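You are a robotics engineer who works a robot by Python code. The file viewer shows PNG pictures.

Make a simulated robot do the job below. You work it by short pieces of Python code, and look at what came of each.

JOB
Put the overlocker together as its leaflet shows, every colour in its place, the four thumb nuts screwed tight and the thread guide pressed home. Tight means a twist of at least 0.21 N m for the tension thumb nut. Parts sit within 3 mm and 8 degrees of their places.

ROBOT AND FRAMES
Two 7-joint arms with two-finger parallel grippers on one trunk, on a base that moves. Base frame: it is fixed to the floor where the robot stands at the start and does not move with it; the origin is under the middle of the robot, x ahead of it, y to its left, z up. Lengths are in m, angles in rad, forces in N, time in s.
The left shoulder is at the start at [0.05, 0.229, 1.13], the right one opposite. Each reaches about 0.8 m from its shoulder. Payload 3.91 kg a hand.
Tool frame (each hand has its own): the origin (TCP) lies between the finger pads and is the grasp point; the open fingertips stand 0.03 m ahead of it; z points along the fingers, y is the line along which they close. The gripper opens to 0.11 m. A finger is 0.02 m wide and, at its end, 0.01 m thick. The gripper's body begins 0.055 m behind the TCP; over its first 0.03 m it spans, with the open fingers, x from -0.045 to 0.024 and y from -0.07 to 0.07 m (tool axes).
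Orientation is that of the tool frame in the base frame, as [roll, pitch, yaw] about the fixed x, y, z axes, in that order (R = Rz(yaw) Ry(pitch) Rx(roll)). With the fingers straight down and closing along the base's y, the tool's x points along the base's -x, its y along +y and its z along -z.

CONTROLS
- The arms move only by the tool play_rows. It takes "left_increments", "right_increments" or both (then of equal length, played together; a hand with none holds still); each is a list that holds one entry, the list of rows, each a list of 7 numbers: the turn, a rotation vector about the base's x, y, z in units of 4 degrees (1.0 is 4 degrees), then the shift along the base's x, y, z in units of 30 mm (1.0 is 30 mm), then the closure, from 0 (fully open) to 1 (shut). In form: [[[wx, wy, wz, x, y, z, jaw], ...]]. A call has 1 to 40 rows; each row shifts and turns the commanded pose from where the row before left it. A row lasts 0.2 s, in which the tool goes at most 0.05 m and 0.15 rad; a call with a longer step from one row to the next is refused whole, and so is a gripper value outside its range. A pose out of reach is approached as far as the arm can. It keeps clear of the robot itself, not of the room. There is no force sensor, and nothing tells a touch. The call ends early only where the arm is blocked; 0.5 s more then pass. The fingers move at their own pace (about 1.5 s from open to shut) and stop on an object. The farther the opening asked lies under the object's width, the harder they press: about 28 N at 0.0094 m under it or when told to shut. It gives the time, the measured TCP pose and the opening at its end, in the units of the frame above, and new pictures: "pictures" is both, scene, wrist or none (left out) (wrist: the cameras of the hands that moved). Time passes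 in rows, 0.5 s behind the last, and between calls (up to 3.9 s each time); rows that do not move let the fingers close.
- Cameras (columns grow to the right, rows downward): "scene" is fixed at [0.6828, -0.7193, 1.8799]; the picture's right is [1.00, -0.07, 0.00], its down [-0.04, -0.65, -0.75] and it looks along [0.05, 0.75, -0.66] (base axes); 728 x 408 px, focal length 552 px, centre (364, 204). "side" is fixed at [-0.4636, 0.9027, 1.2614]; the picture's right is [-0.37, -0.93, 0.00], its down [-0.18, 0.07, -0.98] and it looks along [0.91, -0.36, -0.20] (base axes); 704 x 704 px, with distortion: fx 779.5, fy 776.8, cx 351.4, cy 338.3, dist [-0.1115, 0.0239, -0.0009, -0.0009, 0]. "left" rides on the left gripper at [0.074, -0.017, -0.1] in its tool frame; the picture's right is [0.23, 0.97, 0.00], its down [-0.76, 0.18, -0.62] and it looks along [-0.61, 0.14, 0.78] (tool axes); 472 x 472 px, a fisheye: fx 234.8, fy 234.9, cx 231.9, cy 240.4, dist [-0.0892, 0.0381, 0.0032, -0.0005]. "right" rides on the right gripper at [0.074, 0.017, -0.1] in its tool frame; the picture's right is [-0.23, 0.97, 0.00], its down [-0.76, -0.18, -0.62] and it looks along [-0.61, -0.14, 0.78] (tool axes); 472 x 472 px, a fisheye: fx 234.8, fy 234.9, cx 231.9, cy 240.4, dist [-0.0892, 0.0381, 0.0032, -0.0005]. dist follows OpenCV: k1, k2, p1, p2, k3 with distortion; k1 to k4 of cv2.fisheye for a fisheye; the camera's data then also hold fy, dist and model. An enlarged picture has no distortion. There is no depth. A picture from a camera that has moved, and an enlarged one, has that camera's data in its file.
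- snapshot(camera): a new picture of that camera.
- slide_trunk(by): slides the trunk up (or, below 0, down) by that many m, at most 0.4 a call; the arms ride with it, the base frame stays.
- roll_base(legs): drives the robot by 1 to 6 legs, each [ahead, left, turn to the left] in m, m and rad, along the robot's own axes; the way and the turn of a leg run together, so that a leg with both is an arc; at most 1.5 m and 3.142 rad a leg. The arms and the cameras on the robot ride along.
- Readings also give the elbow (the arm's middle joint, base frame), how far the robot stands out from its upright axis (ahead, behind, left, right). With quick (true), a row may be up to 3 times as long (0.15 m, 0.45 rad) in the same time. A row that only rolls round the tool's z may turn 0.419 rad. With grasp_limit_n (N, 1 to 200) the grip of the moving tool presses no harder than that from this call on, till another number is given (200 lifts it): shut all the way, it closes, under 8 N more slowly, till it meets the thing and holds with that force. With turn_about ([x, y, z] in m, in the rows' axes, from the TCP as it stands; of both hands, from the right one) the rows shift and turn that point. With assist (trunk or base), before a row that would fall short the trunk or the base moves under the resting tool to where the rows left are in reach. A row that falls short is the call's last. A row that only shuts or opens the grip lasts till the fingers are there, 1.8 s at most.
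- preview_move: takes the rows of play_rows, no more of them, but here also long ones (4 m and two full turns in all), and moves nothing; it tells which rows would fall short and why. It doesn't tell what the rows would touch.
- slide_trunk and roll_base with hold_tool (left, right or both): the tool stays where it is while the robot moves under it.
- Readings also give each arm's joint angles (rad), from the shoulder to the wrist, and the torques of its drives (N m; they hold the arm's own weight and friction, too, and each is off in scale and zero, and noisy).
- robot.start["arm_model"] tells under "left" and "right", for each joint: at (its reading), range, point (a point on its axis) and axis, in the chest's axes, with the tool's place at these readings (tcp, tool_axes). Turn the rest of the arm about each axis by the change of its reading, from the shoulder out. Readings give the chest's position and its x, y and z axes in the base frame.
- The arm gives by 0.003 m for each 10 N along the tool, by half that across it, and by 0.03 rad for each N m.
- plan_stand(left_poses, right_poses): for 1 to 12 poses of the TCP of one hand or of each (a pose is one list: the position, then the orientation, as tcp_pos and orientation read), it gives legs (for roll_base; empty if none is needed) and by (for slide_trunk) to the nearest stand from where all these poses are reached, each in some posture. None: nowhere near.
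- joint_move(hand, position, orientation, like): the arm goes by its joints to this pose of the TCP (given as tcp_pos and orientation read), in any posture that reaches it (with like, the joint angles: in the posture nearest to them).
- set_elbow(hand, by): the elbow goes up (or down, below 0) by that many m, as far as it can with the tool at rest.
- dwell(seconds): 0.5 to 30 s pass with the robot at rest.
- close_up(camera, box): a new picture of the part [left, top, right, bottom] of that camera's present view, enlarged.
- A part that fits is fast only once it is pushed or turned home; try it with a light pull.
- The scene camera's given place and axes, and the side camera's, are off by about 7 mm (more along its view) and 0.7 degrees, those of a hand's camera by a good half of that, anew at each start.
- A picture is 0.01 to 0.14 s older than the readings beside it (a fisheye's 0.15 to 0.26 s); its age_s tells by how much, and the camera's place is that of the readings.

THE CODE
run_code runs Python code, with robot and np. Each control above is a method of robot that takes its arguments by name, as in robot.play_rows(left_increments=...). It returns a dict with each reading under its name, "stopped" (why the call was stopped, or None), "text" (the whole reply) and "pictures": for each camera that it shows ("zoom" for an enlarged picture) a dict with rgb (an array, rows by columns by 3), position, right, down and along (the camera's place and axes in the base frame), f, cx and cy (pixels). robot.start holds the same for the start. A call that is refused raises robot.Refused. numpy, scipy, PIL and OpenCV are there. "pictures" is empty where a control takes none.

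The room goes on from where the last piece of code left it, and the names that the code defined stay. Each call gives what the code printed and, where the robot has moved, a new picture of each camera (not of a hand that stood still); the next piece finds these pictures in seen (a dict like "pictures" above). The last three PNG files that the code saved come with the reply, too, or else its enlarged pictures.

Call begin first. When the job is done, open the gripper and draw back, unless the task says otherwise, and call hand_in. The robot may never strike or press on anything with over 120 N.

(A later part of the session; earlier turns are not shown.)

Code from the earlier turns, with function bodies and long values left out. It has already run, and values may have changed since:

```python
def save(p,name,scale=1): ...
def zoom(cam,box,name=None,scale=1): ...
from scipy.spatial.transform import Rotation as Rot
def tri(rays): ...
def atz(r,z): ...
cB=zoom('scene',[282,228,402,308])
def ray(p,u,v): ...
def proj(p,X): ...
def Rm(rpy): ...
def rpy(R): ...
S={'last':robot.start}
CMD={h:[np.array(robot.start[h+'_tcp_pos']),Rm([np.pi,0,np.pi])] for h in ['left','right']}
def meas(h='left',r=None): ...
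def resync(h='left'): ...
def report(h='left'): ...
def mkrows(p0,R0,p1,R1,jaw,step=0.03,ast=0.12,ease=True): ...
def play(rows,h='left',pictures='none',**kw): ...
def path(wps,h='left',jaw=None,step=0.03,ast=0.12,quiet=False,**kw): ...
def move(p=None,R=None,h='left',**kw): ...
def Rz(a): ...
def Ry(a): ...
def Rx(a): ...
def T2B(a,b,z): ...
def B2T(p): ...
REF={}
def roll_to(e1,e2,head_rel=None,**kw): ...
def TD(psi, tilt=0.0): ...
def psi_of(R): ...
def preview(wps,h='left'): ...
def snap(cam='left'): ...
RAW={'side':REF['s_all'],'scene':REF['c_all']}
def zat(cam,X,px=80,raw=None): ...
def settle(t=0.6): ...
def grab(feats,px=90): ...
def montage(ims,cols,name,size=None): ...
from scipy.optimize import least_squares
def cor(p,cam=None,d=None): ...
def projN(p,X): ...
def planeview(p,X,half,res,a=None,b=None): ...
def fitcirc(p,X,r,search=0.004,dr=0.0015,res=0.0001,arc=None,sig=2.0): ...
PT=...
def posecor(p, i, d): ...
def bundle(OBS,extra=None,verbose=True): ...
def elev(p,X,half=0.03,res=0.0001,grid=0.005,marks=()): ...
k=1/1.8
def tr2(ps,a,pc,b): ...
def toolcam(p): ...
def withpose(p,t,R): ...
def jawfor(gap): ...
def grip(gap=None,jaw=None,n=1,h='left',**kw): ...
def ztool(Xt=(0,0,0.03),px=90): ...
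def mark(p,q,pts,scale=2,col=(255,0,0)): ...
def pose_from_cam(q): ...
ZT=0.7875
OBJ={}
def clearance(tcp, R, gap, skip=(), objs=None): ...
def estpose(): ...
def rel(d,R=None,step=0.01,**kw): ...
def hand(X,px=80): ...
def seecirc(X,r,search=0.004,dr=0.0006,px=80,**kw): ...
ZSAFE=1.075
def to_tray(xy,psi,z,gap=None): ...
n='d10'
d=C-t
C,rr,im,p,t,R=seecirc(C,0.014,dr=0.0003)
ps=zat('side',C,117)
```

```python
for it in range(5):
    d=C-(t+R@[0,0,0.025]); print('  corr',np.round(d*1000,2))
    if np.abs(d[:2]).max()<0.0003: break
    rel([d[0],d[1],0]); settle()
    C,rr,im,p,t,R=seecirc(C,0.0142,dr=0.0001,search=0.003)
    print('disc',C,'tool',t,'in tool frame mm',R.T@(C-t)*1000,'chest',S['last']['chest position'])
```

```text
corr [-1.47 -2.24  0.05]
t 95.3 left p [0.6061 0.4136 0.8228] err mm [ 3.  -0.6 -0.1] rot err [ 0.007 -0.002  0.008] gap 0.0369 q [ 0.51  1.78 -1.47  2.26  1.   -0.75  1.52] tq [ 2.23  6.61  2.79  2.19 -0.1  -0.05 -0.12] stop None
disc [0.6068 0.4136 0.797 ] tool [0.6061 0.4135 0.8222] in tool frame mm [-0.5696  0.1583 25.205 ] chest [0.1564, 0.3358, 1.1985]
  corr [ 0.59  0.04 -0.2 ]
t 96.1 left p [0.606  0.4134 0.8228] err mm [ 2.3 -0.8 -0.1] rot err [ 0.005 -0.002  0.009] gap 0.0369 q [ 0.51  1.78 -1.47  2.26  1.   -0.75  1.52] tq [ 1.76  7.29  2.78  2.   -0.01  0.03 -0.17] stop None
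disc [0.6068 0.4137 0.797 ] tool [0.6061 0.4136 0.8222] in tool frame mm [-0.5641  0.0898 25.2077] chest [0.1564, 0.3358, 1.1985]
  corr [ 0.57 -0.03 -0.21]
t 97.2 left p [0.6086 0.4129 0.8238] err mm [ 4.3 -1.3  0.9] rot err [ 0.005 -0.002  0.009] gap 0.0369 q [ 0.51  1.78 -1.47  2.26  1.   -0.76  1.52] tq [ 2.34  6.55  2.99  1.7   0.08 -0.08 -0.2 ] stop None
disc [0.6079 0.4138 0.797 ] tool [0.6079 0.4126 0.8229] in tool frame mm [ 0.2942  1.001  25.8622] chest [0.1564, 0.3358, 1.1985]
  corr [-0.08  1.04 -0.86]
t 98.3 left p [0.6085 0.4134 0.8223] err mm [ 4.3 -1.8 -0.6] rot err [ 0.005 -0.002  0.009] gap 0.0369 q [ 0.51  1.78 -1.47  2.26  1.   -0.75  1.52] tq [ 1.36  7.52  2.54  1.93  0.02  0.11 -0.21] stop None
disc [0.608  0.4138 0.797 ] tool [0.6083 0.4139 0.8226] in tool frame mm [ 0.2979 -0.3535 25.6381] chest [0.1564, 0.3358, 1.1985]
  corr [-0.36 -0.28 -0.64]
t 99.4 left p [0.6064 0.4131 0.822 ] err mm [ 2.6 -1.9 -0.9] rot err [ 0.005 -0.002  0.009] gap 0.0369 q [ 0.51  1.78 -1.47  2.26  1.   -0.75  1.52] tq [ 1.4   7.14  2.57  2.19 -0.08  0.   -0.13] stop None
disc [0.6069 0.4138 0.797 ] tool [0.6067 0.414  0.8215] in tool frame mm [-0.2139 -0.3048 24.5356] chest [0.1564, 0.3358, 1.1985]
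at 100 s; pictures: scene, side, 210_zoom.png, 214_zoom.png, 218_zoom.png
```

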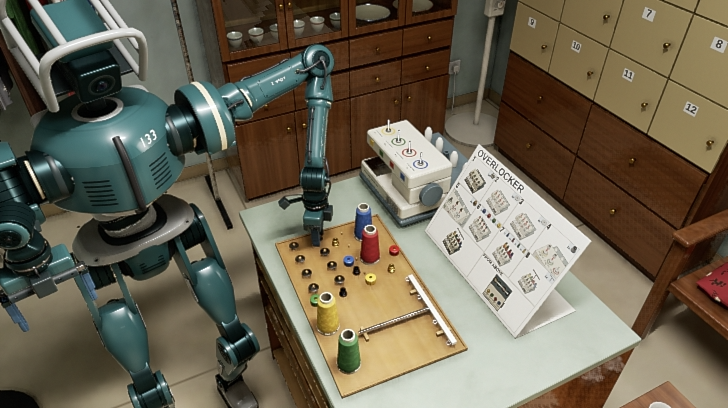

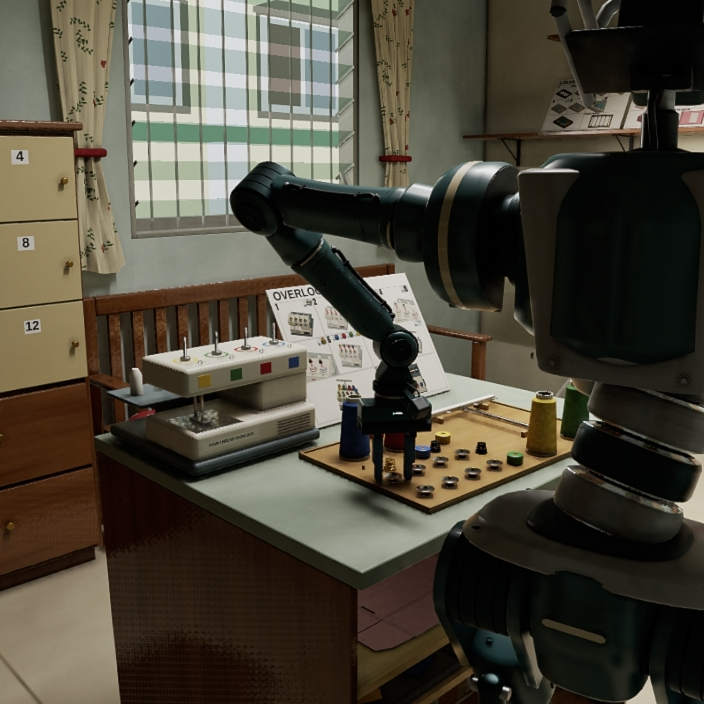

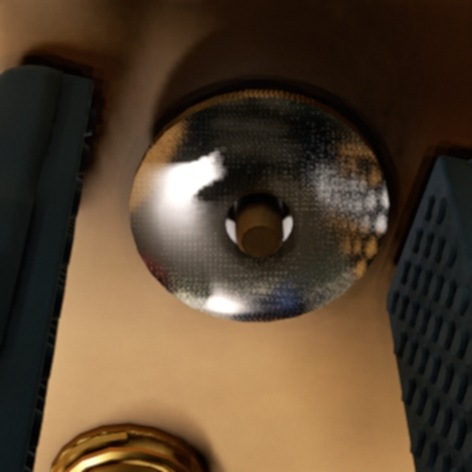

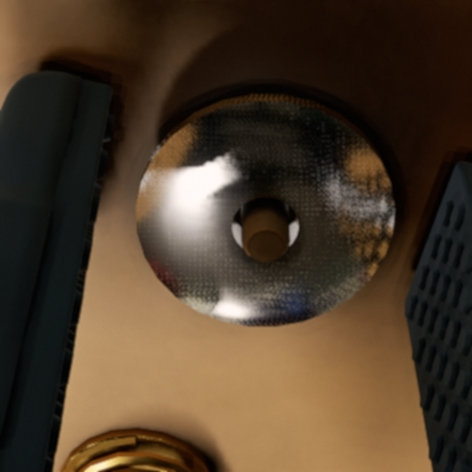

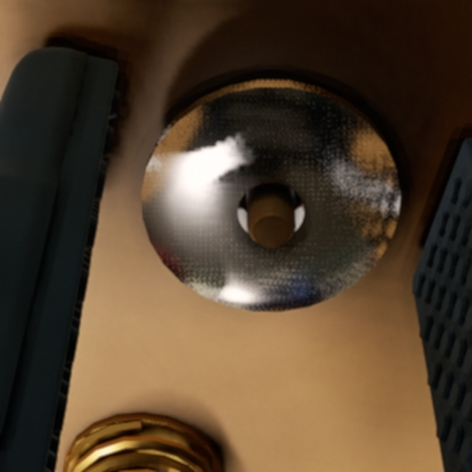

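```python
grip(jaw=1.0,grasp_limit_n=12)
grip(jaw=1.0,n=2)
rel([0,0,0.03],step=0.008); settle()
def held(r=0.0141,z=0.025,x=0.,search=0.003,dr=0.0005,px=80,**kw):
    p=ztool((0,0,z),px); q=toolcam(p)
    # fit in a frame whose z is up (tool flipped about x)
    F=np.diag([1.,-1,-1]); q2=dict(q)
    for k in('position','right','down','along'): q2[k]=F@q[k]
    C,rr,s,im=fitcirc(q2,F@np.array([x,0,z]),r,search,dr,**kw)
    return F@C,rr,im,p
H,rr,im,p=held(); print(H*1000,rr)
H2,rr2,im2,p=held(0.0037,0.0235,search=0.002,dr=0.0004,res=0.00005); print(H2*1000,rr2)
t,R=estpose(); X=t+R@H
ps=zat('side',X,117)
montage([im,im2,p['rgb'],elev(ps,X,0.03)],2,'a.png',500)
```

```text
t 101.2 left p [0.6062 0.4133 0.822 ] err mm [ 2.4 -1.7 -0.9] rot err [ 0.005 -0.003  0.004] gap 0.0268 q [ 0.51  1.78 -1.47  2.26  1.   -0.75  1.52] tq [ 2.03  7.13  2.73  2.01  0.01  0.01 -0.16] stop None
t 101.7 left p [0.6063 0.4133 0.822 ] err mm [ 2.5 -1.7 -0.9] rot err [ 0.005 -0.003  0.004] gap 0.0268 q [ 0.51  1.78 -1.47  2.26  1.   -0.75  1.52] tq [ 1.88  7.    2.79  1.93 -0.01  0.05 -0.16] stop None
t 103.0 left p [0.607  0.4132 0.8529] err mm [ 3.2 -1.8  0. ] rot err [ 0.005 -0.005  0.004] gap 0.0268 q [ 0.57  1.88 -1.44  2.33  1.1  -0.8   1.44] tq [ 1.55  6.41  3.02  1.73 -0.02  0.   -0.16] stop None
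[-0.5817  0.1817 25.    ] 0.013985000000000001
[-0.3742  0.0833 23.5   ] 0.0036575000000000006
at 104 s; pictures: scene, left, side, a.png
```

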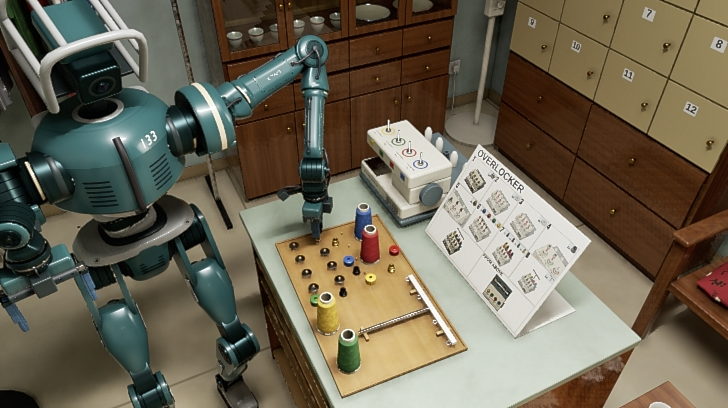

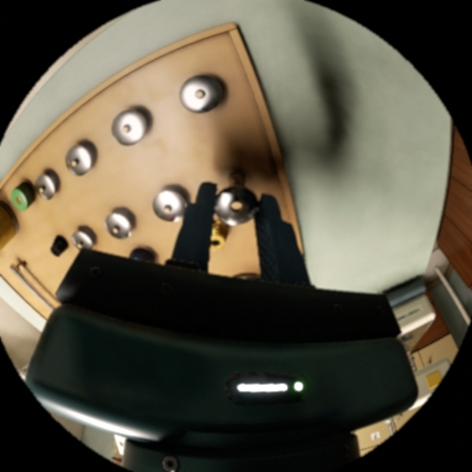

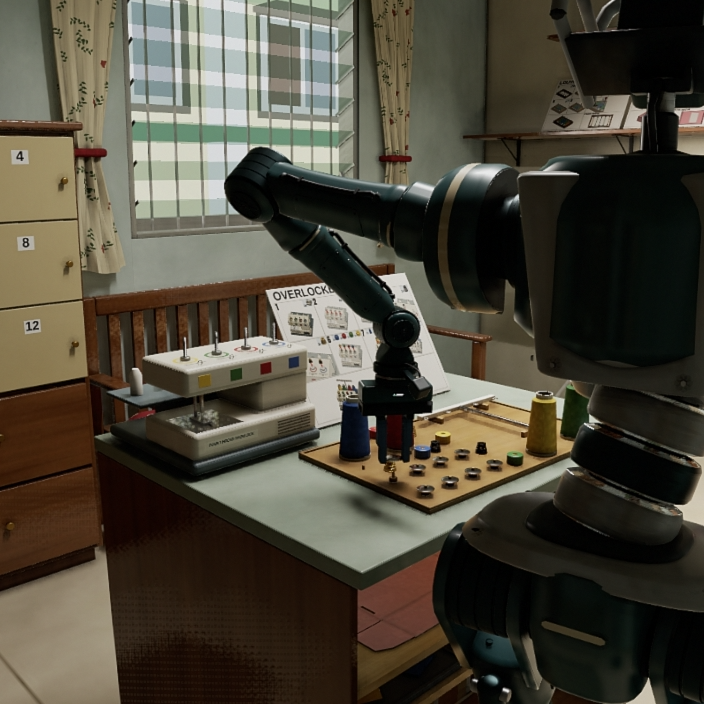

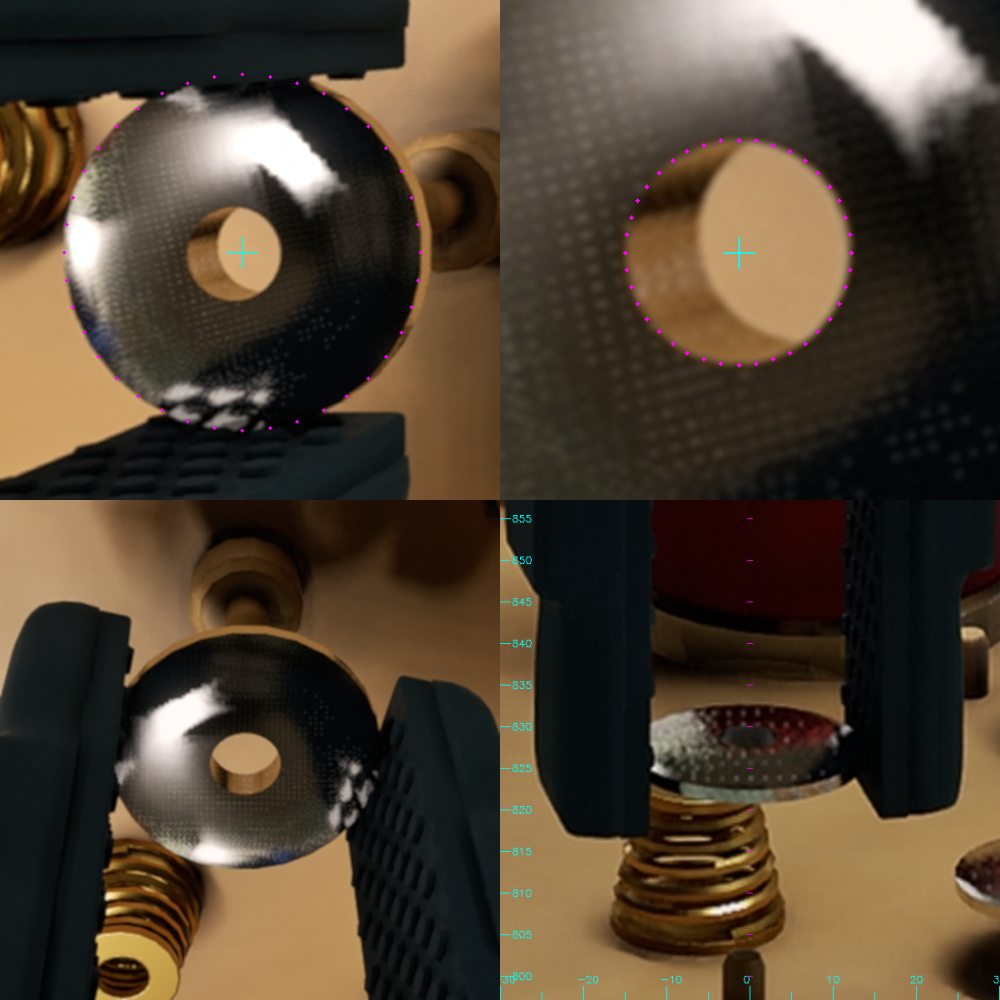

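```python
del OBJ['d10']
H=np.array([-0.0002,0.0001,0.025])
def to_mach(xy,psi,z):
    p=CMD['left'][0]; wps=[]
    if B2T(p)[0]<0.93:
        if p[2]<0.96: wps+=[(np.r_[p[:2],0.96],None,0.025)]
        wps+=[(T2B(0.88,0.2,ZSAFE),TD(psi),0.04)]
    else: wps+=[(np.r_[p[:2],max(p[2],ZSAFE)],None,0.02)]
    wps+=[(np.r_[xy,ZSAFE],TD(psi),0.035),(np.r_[xy,z],None,0.012)]
    return path(wps)
RINGS=['rY','rG','rR','rB']
def vispose(rings=RINGS,show=False,px=90):
    t,R=estpose(); obs=[];vis=[]
    for n in rings:
        u=proj(RAW['left'],PT[n])
        if np.hypot(*(u-236))>185 or u[1]>255: continue
        p=zat('left',PT[n],px); q=withpose(p,t,R)
        C,rr,s,im=fitcirc(q,PT[n],0.0218,0.003,0.0003,res=0.00015)
        obs.append((p,n,projN(q,C),rr)); vis.append(im)
    def res(x):
        t2=t+x[3:];R2=Rot.from_rotvec(x[:3]).as_matrix()@R; out=list(x/np.array([.001]*3+[.0005]*3))
        for p,n,uv,rr in obs:
            q=withpose(p,t2,R2); out+=list((projN(q,PT[n])-uv)/q['f']*((PT[n]-q['position'])@q['along'])/0.0001)
        return np.array(out)
    s=least_squares(res,np.zeros(6),x_scale=0.001,loss='soft_l1'); x=s.x
    if show: print('  vispose corr',np.round(x*1000,2),'res',np.round(s.fun[6:]*0.1,2),[o[1] for o in obs])
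    return t+x[3:],Rot.from_rotvec(x[:3]).as_matrix()@R,vis
to_mach(PT['rY'][:2],192,1.040); settle()
t,R,vis=vispose(show=True); X=t+R@H
print('disc centre - stud tip',(X-np.r_[PT['rY'][:2],1.005])*1000)
ps=zat('side',X,117); pc=zat('scene',X,121); p=ztool((0,0,0.03),90)
montage(vis,4,'b.png',300)
montage([elev(ps,np.r_[PT['rY'][:2],1.005],0.025,marks=[X]),elev(pc,np.r_[PT['rY'][:2],1.005],0.025,marks=[X]),p['rgb']],3,'a.png',500)
```

```text
t 109.0 left p [0.8328 0.699  1.0376] err mm [ 2.8 -2.7 -2.4] rot err [0.004 0.002 0.008] gap 0.0268 q [ 0.89  2.13 -1.44  1.13  2.09 -1.32  0.56] tq [-1.81  8.77  4.21 -2.71 -0.01  0.09 -0.13] stop None
  vispose corr [ 0.04  0.02 -0.17 -0.07  0.18  0.28] res [ 0.01  0.02  0.   -0.   -0.01 -0.01] ['rY', 'rG', 'rR']
disc centre - stud tip [ 3.4846 -1.678   8.3566]
at 110 s; pictures: scene, left, side, b.png, a.png
```

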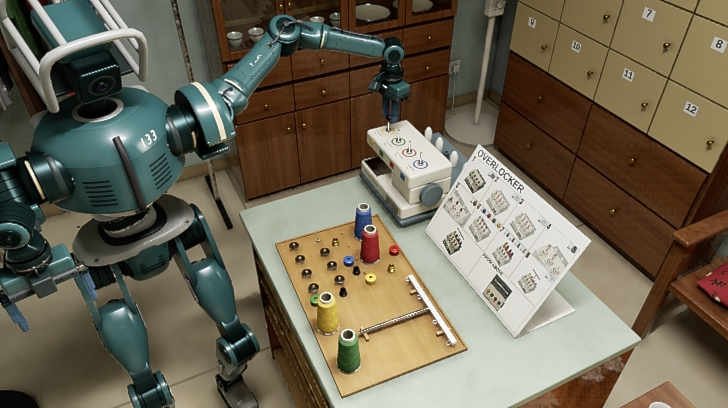

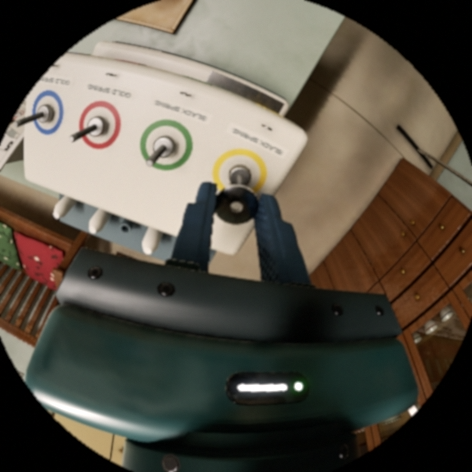

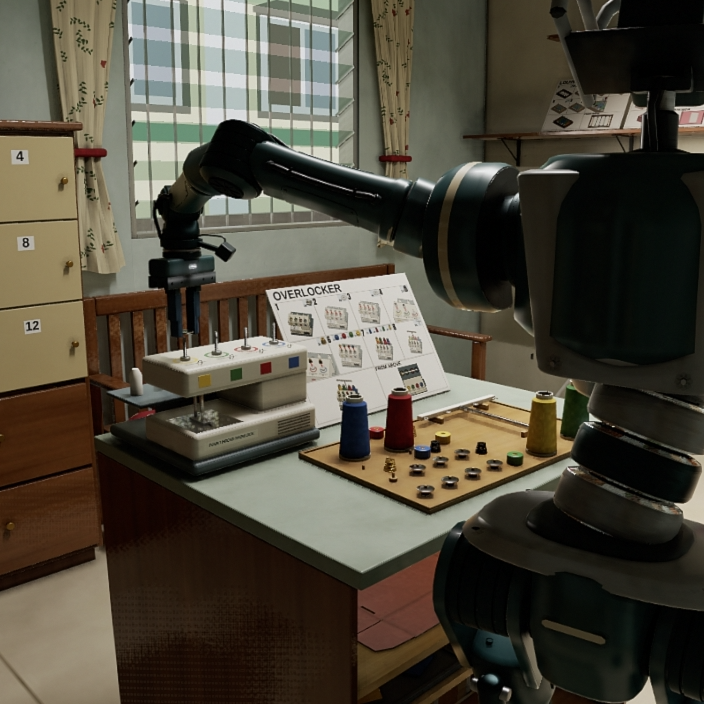

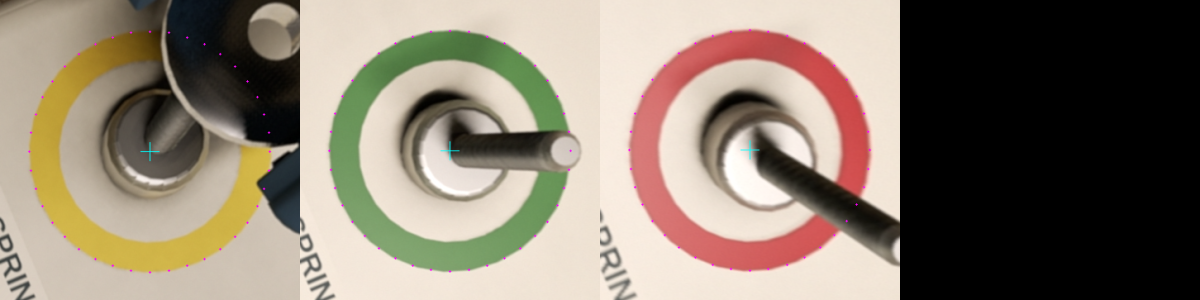

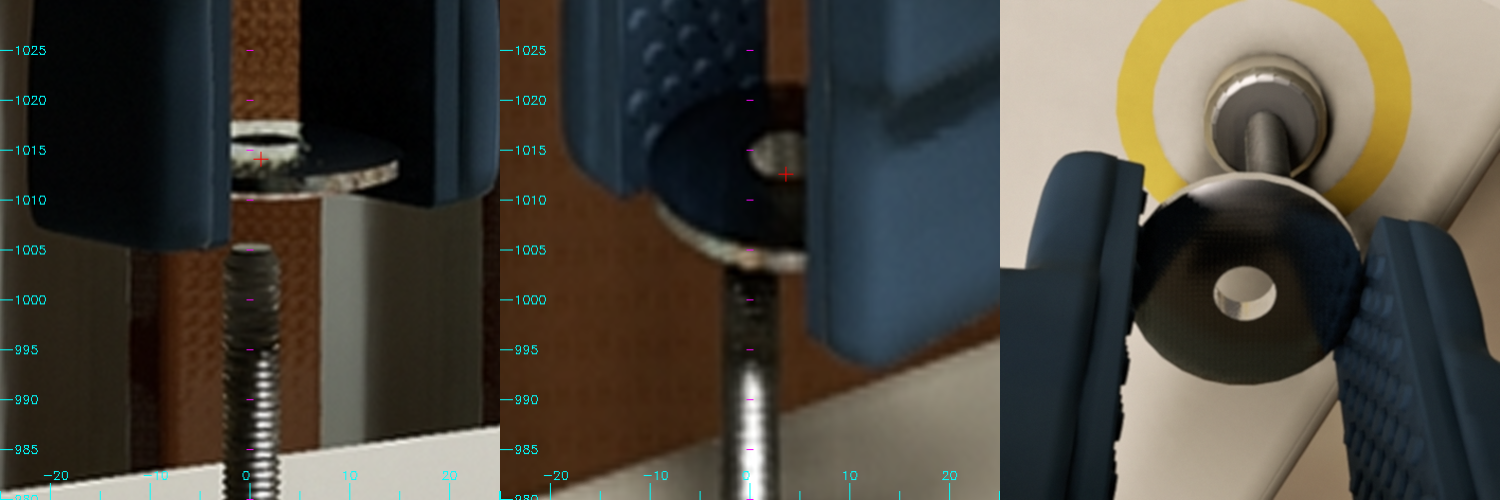

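```python
def near(n):
    i=RINGS.index(n); return sorted(RINGS,key=lambda m:abs(RINGS.index(m)-i))[:3]
def where(n,H,rings=None):
    settle(0.5); t,R,vis=vispose(rings or near(n)); X=t+R@H; e=X-np.r_[PT[n][:2],0]
    print('   part off stud mm',np.round(e[:2]*1000,2),'z',round(X[2],4),'tilt',np.round(R[:2,2]*1000,1),'tq',S['last']['left_joint torques']); return e,t,R
def servo(n,H,z,tol=0.0005,tries=5,e=None):
    if e is None: e,t,R=where(n,H)
    for i in range(tries):
        rel([-e[0],-e[1],z-e[2]],step=0.004,quiet=True); e,t,R=where(n,H)
        if np.hypot(e[0],e[1])<tol and abs(e[2]-z)<0.001: break
    return e,t,R
def views(n,z,X=None,name='a.png',half=0.025):
    c=np.r_[PT[n][:2],z]; ps=zat('side',c,117); pc=zat('scene',c,121); p=ztool((0,0,0.03),90); m=[] if X is None else [X]
    montage([elev(ps,c,half,half/250,marks=m),elev(pc,c,half,half/250,marks=m),p['rgb']],3,name,500)
e,t,R=servo('rY',H,1.0095,e=X-np.r_[PT['rY'][:2],0])
if np.hypot(*e[:2])<0.0007:
    rel([-e[0]*.5,-e[1]*.5,1.002-e[2]],step=0.002); e,t,R=where('rY',H)
views('rY',1.0,t+R@H)
```

```text
part off stud mm [ 0.09 -0.24] z 1.011 tilt [-3.1  6.4] tq [-2.45, 7.86, 4.62, -3.04, 0.0, -0.01, -0.16]
   part off stud mm [ 0.22 -0.11] z 1.0093 tilt [-2.7  5.5] tq [-2.39, 8.06, 4.6, -3.03, -0.01, 0.0, -0.16]
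t 113.3 left p [0.8285 0.7009 1.0272] err mm [ 2.2 -2.8 -0.2] rot err [0.006 0.003 0.006] gap 0.0268 q [ 0.91  2.13 -1.48  1.15  2.09 -1.29  0.56] tq [-2.37  7.68  4.33 -2.91 -0.12  0.02 -0.12] stop None
   part off stud mm [-0.58  0.77] z 1.0023 tilt [-2.2  5.7] tq [-2.95, 7.57, 4.51, -3.14, -0.08, -0.08, -0.12]
at 114 s; pictures: scene, left, side, a.png
```

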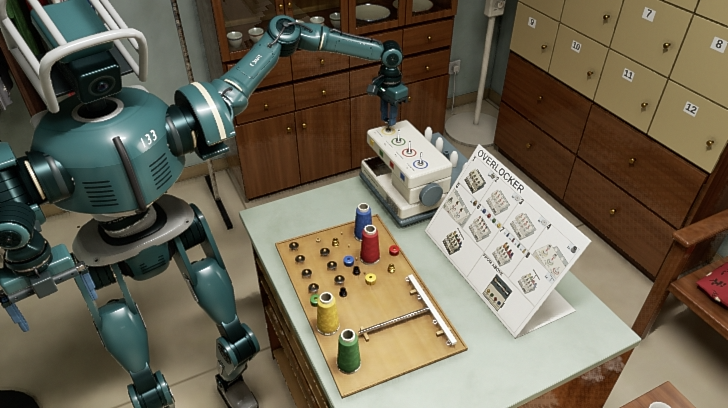

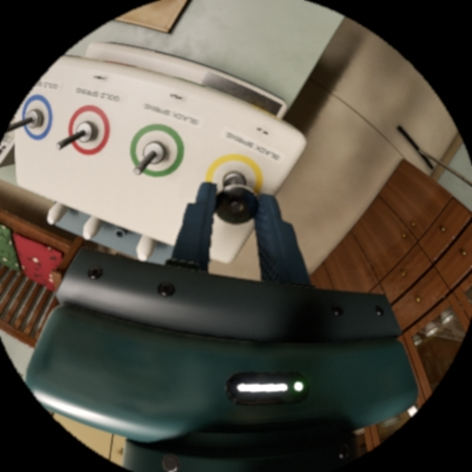

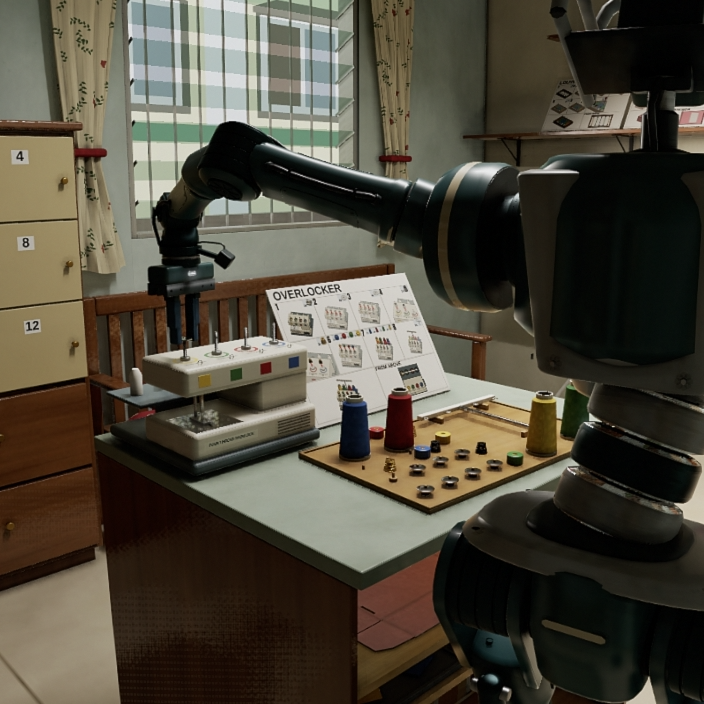

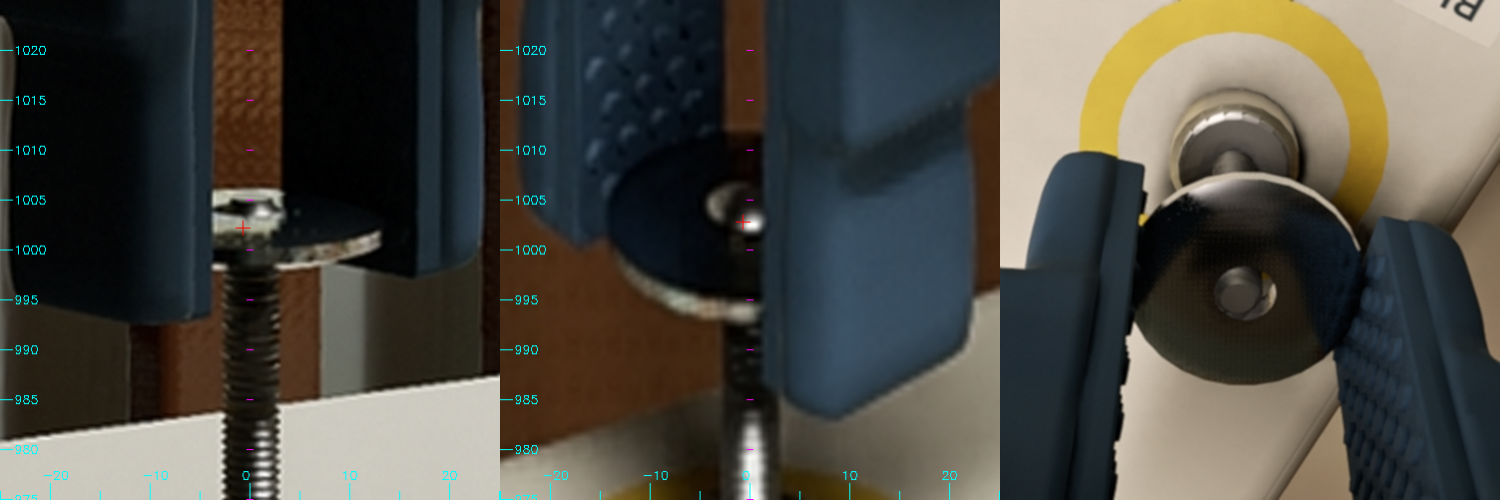

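```python
for z in (0.993,0.984,0.975):
    rel([-e[0]*.7,-e[1]*.7,z-e[2]],step=0.003,quiet=True); e,t,R=where('rY',H)
views('rY',0.98,t+R@H,'b.png')
```

```text
part off stud mm [-0.56 -0.36] z 0.9925 tilt [-1.3  6.4] tq [-2.65, 8.16, 4.61, -3.03, -0.01, 0.0, -0.17]
   part off stud mm [ 0.24 -0.1 ] z 0.9849 tilt [-3.   7.7] tq [-1.95, 7.24, 4.24, -2.88, 0.05, 0.08, -0.18]
   part off stud mm [ 0.56 -0.41] z 0.9737 tilt [-3.6  4.9] tq [-2.54, 8.12, 4.46, -2.93, -0.01, 0.0, -0.17]
at 119 s; pictures: scene, left, side, b.png
```

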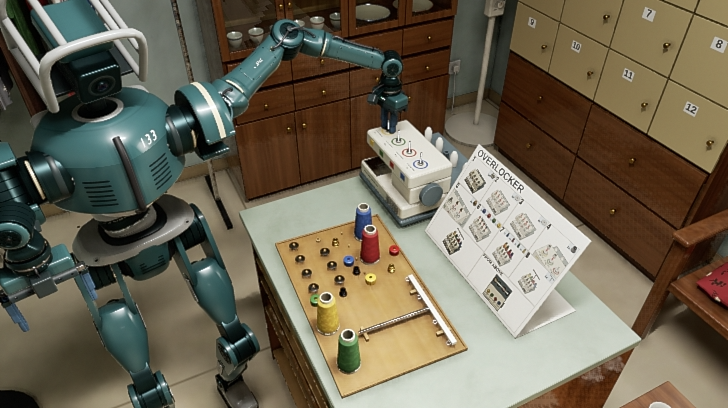

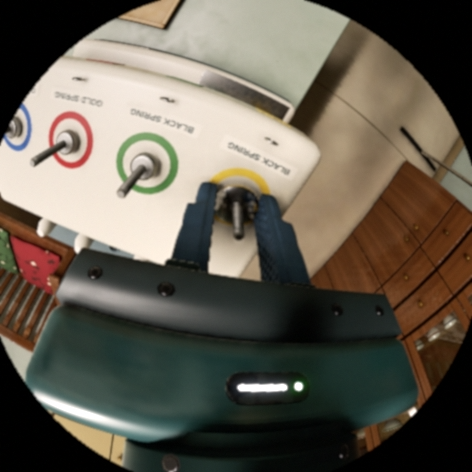

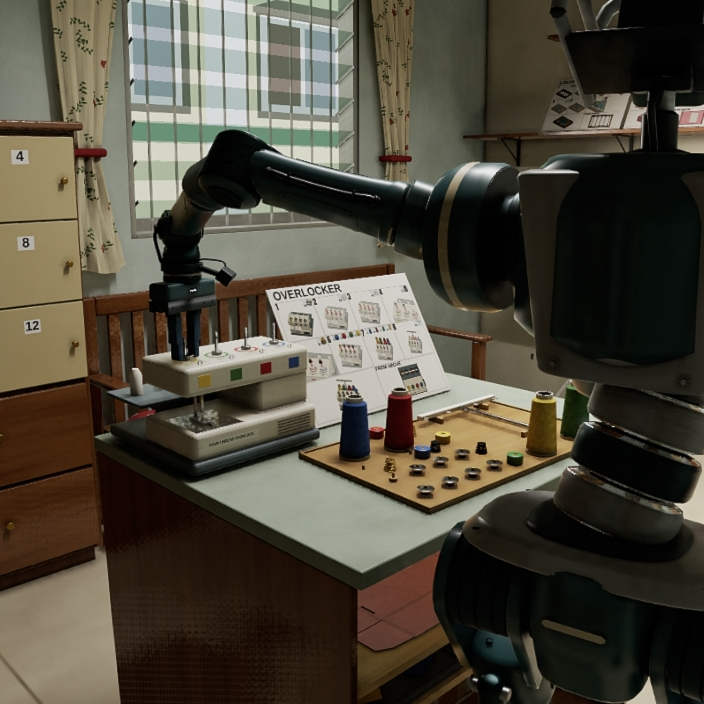

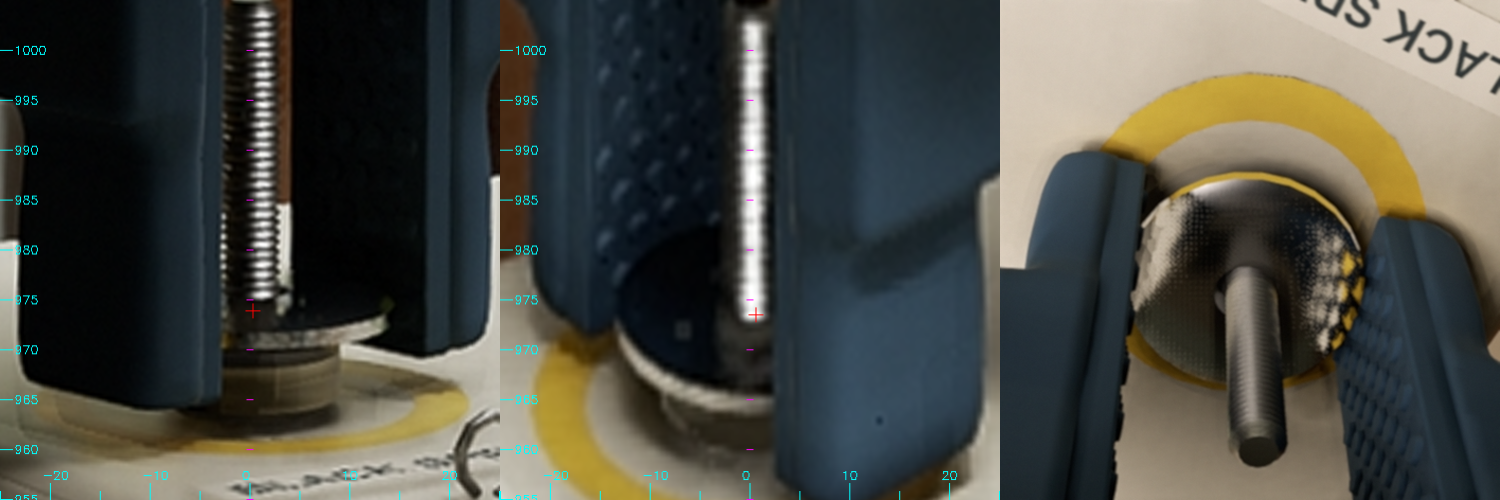

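```python
def release_up(gap=0.037,z=1.06):
    grip(gap,n=2); p=CMD['left'][0]; move(np.r_[p[:2],z],step=0.015,quiet=True)
def studs_pic(name='c.png',z=0.987,half=0.028):
    ps=zoom('side',[172,300,289,417]); ps['cam']='side'
    montage([elev(ps,np.r_[PT[n][:2],z],half,half/175) for n in RINGS],4,name)
def align(n,r,zf,zt,hover=0.022,tol=0.0006,dr=0.0003,**kw):
    C=np.r_[PT[n][:2],zf]; ims=[]
    for it in range(6):
        settle(0.5); C,rr,im,p,t,R=seecirc(C,r,dr=dr,search=0.003,**kw); ims.append(im)
        d=C-(t+R@[0,0,t[2]-zf]); print('   ',n,'at',C,'r',round(rr*1000,2),'off mm',np.round(d[:2]*1000,2),'z',round(t[2],4))
        if it>0 and np.hypot(*d[:2])<tol and abs(t[2]-zt)<0.001: break
        if it==0: path([(CMD['left'][0]+[d[0],d[1],-0.004],None,0.01),(CMD['left'][0]+[d[0],d[1],zt-t[2]],None,0.008)],quiet=True)
        else: rel([d[0]*.85,d[1]*.85,zt-t[2]],quiet=True)
    return C,d,ims
def pick_disc(n,psi):
    print('clearance',clearance(np.r_[PT[n][:2],0.822],TD(psi),0.037,[n]))
    off=meas()[0]-CMD['left'][0]
    to_tray(PT[n][:2]-off[:2],psi,0.845,0.037)
    C,d,ims=align(n,0.0142,0.797,0.822)
    assert np.hypot(*d[:2])<0.0012 and np.linalg.norm(C[:2]-PT[n][:2])<0.003
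    grip(jaw=1.0,n=2,grasp_limit_n=12); assert 0.025<S['last']['left_finger_gap']<0.029
    rel([0,0,0.03],step=0.008,quiet=True); settle(0.5); del OBJ[n]
    H2,rr2,im2,p=held(0.00366,0.023,search=0.003,dr=0.0002,res=0.00005); print('hole in tool',H2*1000,rr2)
    montage([ims[-1],im2,p['rgb']],3,'b.png',400)
    return np.array([H2[0],H2[1],0.025])
def put_disc(n,H,zend):
    off=meas()[0]-CMD['left'][0]
    to_mach(PT[n][:2]-off[:2],192,1.041)
    e,t,R=servo(n,H,1.0095,tol=0.0006)
    assert np.hypot(*e[:2])<0.0009
    rel([-e[0]*.5,-e[1]*.5,1.002-e[2]],step=0.002,quiet=True); e,t,R=where(n,H)
    assert np.hypot(*e[:2])<0.0016 and e[2]<1.0035
    for z in np.linspace(1.002,zend,4)[1:]:
        rel([-e[0]*.7,-e[1]*.7,z-e[2]],step=0.003,quiet=True); e,t,R=where(n,H)
    views(n,0.985,t+R@H,'a.png')
release_up(); studs_pic()
H=pick_disc('d11',190)
```

```text
t 119.6 left p [0.8305 0.701  0.9996] err mm [ 3.6 -2.5 -0. ] rot err [0.005 0.004 0.008] gap 0.0367 q [ 0.94  2.1  -1.55  1.15  2.09 -1.23  0.56] tq [-2.34  7.47  4.41 -2.99  0.    0.   -0.17] stop None
clearance (12.0, 'tip-', 'd12')
t 125.9 left p [0.6236 0.3593 0.8435] err mm [ 1.4 -3.5 -1.5] rot err [-0.001 -0.001  0.004] gap 0.0367 q [ 0.26  1.72 -1.02  2.23  1.16 -0.9   2.27] tq [ 2.97  8.34  3.45  1.89 -0.11  0.14 -0.12] stop None
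    d11 at [0.6257 0.3609 0.797 ] r 14.22 off mm [1.41 0.87] z 0.844
    d11 at [0.6252 0.3605 0.797 ] r 14.23 off mm [-0.87 -0.23] z 0.8222
    d11 at [0.6256 0.3608 0.797 ] r 14.1 off mm [-0.65  0.04] z 0.8223
    d11 at [0.6257 0.3606 0.797 ] r 14.18 off mm [-0.02 -0.47] z 0.8208
    d11 at [0.6243 0.3602 0.797 ] r 14.18 off mm [-0.23 -0.58] z 0.8215
    d11 at [0.6257 0.3607 0.797 ] r 14.32 off mm [0.88 0.98] z 0.8241
Traceback (most recent call last):
  File "code32", line 38, in <module>
    H=pick_disc('d11',190)
  File "code32", line 21, in pick_disc
    assert np.hypot(*d[:2])<0.0012 and np.linalg.norm(C[:2]-PT[n][:2])<0.003
           ^^^^^^^^^^^^^^^^^^^^^^^^^^^^^^^^^^^^^^^^^^^^^^^^^^^^^^^^^^^^^^^^^
AssertionError
at 132 s; pictures: scene, left, side, c.png
```

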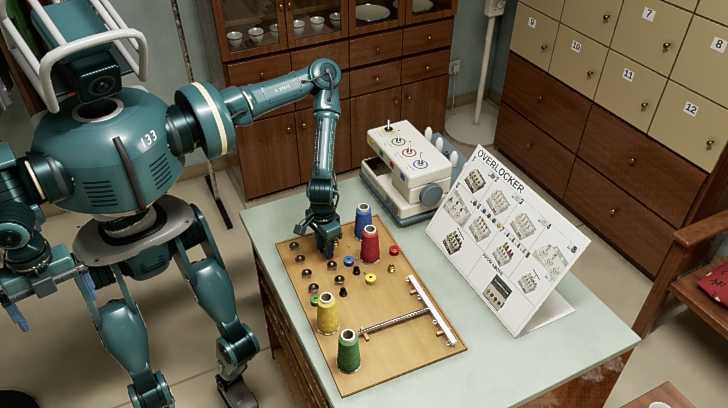

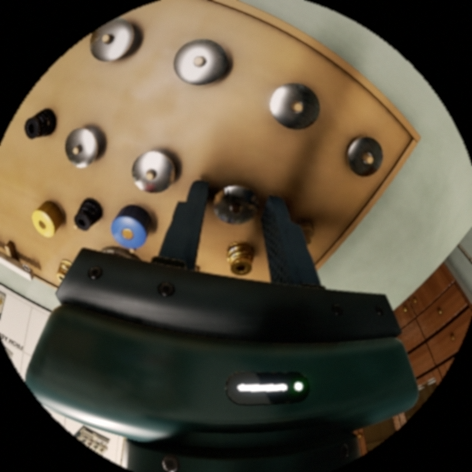

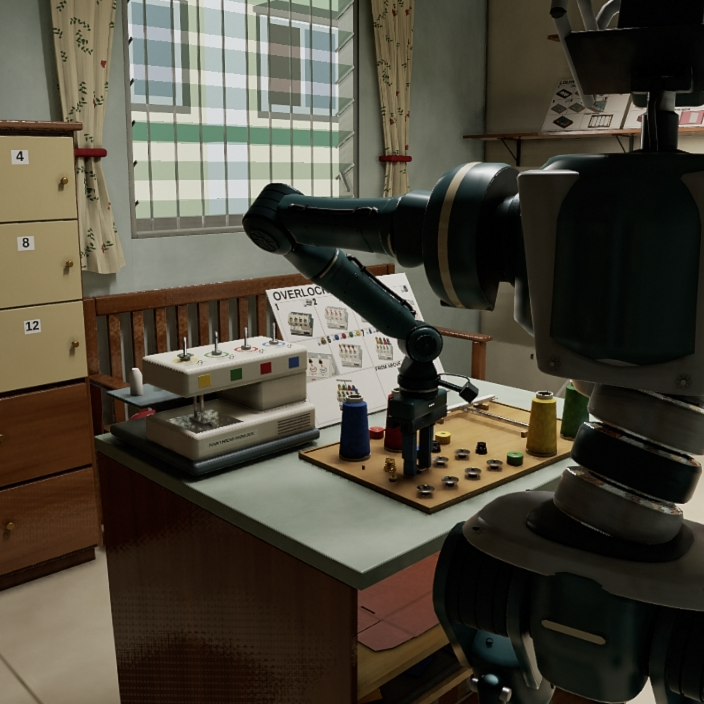

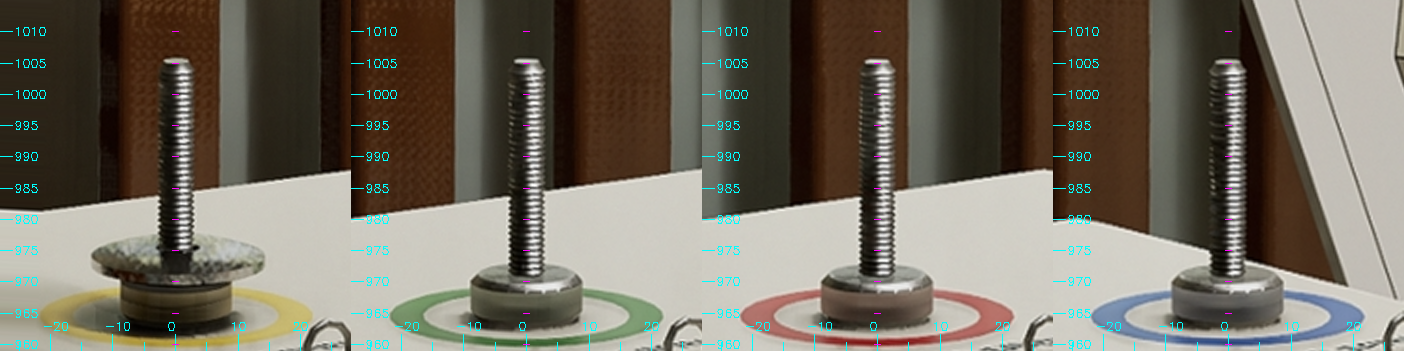

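```python
def align(n,r,zf,zt,toly=0.0008,tolx=0.0012,tolz=0.0015,dr=0.0003,first=True,**kw):
    C=np.r_[PT[n][:2],zf]; ims=[]
    for it in range(7):
        settle(0.5); C,rr,im,p,t,R=seecirc(C,r,dr=dr,search=0.003,**kw); ims.append(im)
        d=C-(t+R@[0,0,t[2]-zf]); dt=R.T@d; print('   ',n,'at',C,'r',round(rr*1000,2),'off(tool) mm',np.round(dt[:2]*1000,2),'z',round(t[2],4))
        ok=abs(dt[0])<tolx and abs(dt[1])<toly and abs(t[2]-zt)<tolz
        if ok: break
        if t[2]-zt>0.01: path([(CMD['left'][0]+[d[0],d[1],-0.004],None,0.01),(CMD['left'][0]+[d[0],d[1],zt-t[2]],None,0.008)],quiet=True)
        else: rel([d[0]*.7,d[1]*.7,(zt-t[2])*.7],quiet=True)
    return C,ok,ims,t
def pick_disc(n,psi,go=True):
    print('clearance',clearance(np.r_[PT[n][:2],0.822],TD(psi),0.037,[n]))
    off=np.array([0.0022,-0.0016])
    if go: to_tray(PT[n][:2]-off[:2],psi,0.845,0.037)
    C,ok,ims,t=align(n,0.0142,0.797,0.822)
    assert ok and np.linalg.norm(C[:2]-PT[n][:2])<0.003
    grip(jaw=1.0,n=2,grasp_limit_n=12); assert 0.025<S['last']['left_finger_gap']<0.029
    hz=t[2]-0.797
    rel([0,0,0.03],step=0.008,quiet=True); settle(0.5); del OBJ[n]
    H2,rr2,im2,p=held(0.00366,hz-0.0018,search=0.003,dr=0.0002,res=0.00005); print('hole in tool',H2*1000,rr2)
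    montage([ims[-1],im2,p['rgb']],3,'b.png',400)
    return np.array([H2[0],H2[1],hz])
def servo(n,H,z,tol=0.0005,tries=6,e=None):
    if e is None: e,t,R=where(n,H)
    for i in range(tries):
        g=1 if i==0 else 0.7
        rel([-e[0]*g,-e[1]*g,(z-e[2])*g],step=0.004,quiet=True); e,t,R=where(n,H)
        if np.hypot(e[0],e[1])<tol and abs(e[2]-z)<0.0016: break
    return e,t,R
def put_disc(n,H,zend):
    off=np.array([0.003,-0.002])
    to_mach(PT[n][:2]-off,192,1.042)
    e,t,R=servo(n,H,1.0095,tol=0.0006)
    assert np.hypot(*e[:2])<0.0009
    rel([-e[0]*.5,-e[1]*.5,1.002-e[2]],step=0.002,quiet=True); e,t,R=where(n,H)
    if not(np.hypot(*e[:2])<0.0016 and e[2]<1.004): views(n,1.0,t+R@H,'a.png'); raise RuntimeError('check')
    for z in np.linspace(1.002,zend,4)[1:]:
        rel([-e[0]*.7,-e[1]*.7,z-e[2]],step=0.003,quiet=True); e,t,R=where(n,H)
    views(n,0.985,t+R@H,'a.png')
H=pick_disc('d11',190,go=False)
put_disc('rG',H,0.975)
```

```text
clearance (12.0, 'tip-', 'd12')
    d11 at [0.625  0.3609 0.797 ] r 14.2 off(tool) mm [ 0.54 -0.06] z 0.8212
t 134.0 left p [0.6254 0.3613 0.8211] err mm [ 2.5 -2.2 -1.2] rot err [-0.001 -0.001  0.004] gap 0.0266 q [ 0.23  1.66 -1.04  2.18  1.11 -0.88  2.28] tq [ 3.43  7.8   3.58  1.85  0.    0.04 -0.16] stop None
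hole in tool [ 0.4908 -0.0742 22.3636] 0.0036525
t 141.0 left p [0.8542 0.643  1.041 ] err mm [ 2.3 -1.6 -1. ] rot err [0.004 0.004 0.006] gap 0.0265 q [ 0.75  2.08 -1.28  1.18  2.09 -1.32  0.69] tq [-0.43  9.41  4.88 -3.21  0.03 -0.1  -0.2 ] stop None
   part off stud mm [-1.08  0.5 ] z 1.0168 tilt [-4.7  6.2] tq [-0.83, 9.73, 4.64, -3.02, 0.0, 0.0, -0.17]
   part off stud mm [ 1.6  -0.26] z 1.0104 tilt [-5.7  6.1] tq [-0.55, 10.4, 4.62, -2.95, 0.0, -0.01, -0.18]
   part off stud mm [ 0.39 -0.18] z 1.0096 tilt [-4.3  5. ] tq [-0.6, 9.7, 4.62, -3.16, -0.01, 0.01, -0.16]
   part off stud mm [0.33 0.1 ] z 1.0021 tilt [-5.8  5.7] tq [-0.79, 9.96, 4.57, -3.09, -0.01, -0.02, -0.16]
   part off stud mm [-0.92  0.21] z 0.9926 tilt [-4.7  6. ] tq [-0.67, 9.65, 4.57, -2.99, -0.01, -0.01, -0.16]
   part off stud mm [ 0.52 -0.06] z 0.9846 tilt [-4.4  4.7] tq [-0.53, 10.23, 4.53, -2.98, 0.0, -0.02, -0.16]
   part off stud mm [-0.63  0.05] z 0.9755 tilt [-5.1  5.6] tq [-0.59, 9.59, 4.5, -3.06, 0.0, -0.02, -0.17]
at 150 s; pictures: scene, left, side, b.png, a.png
```

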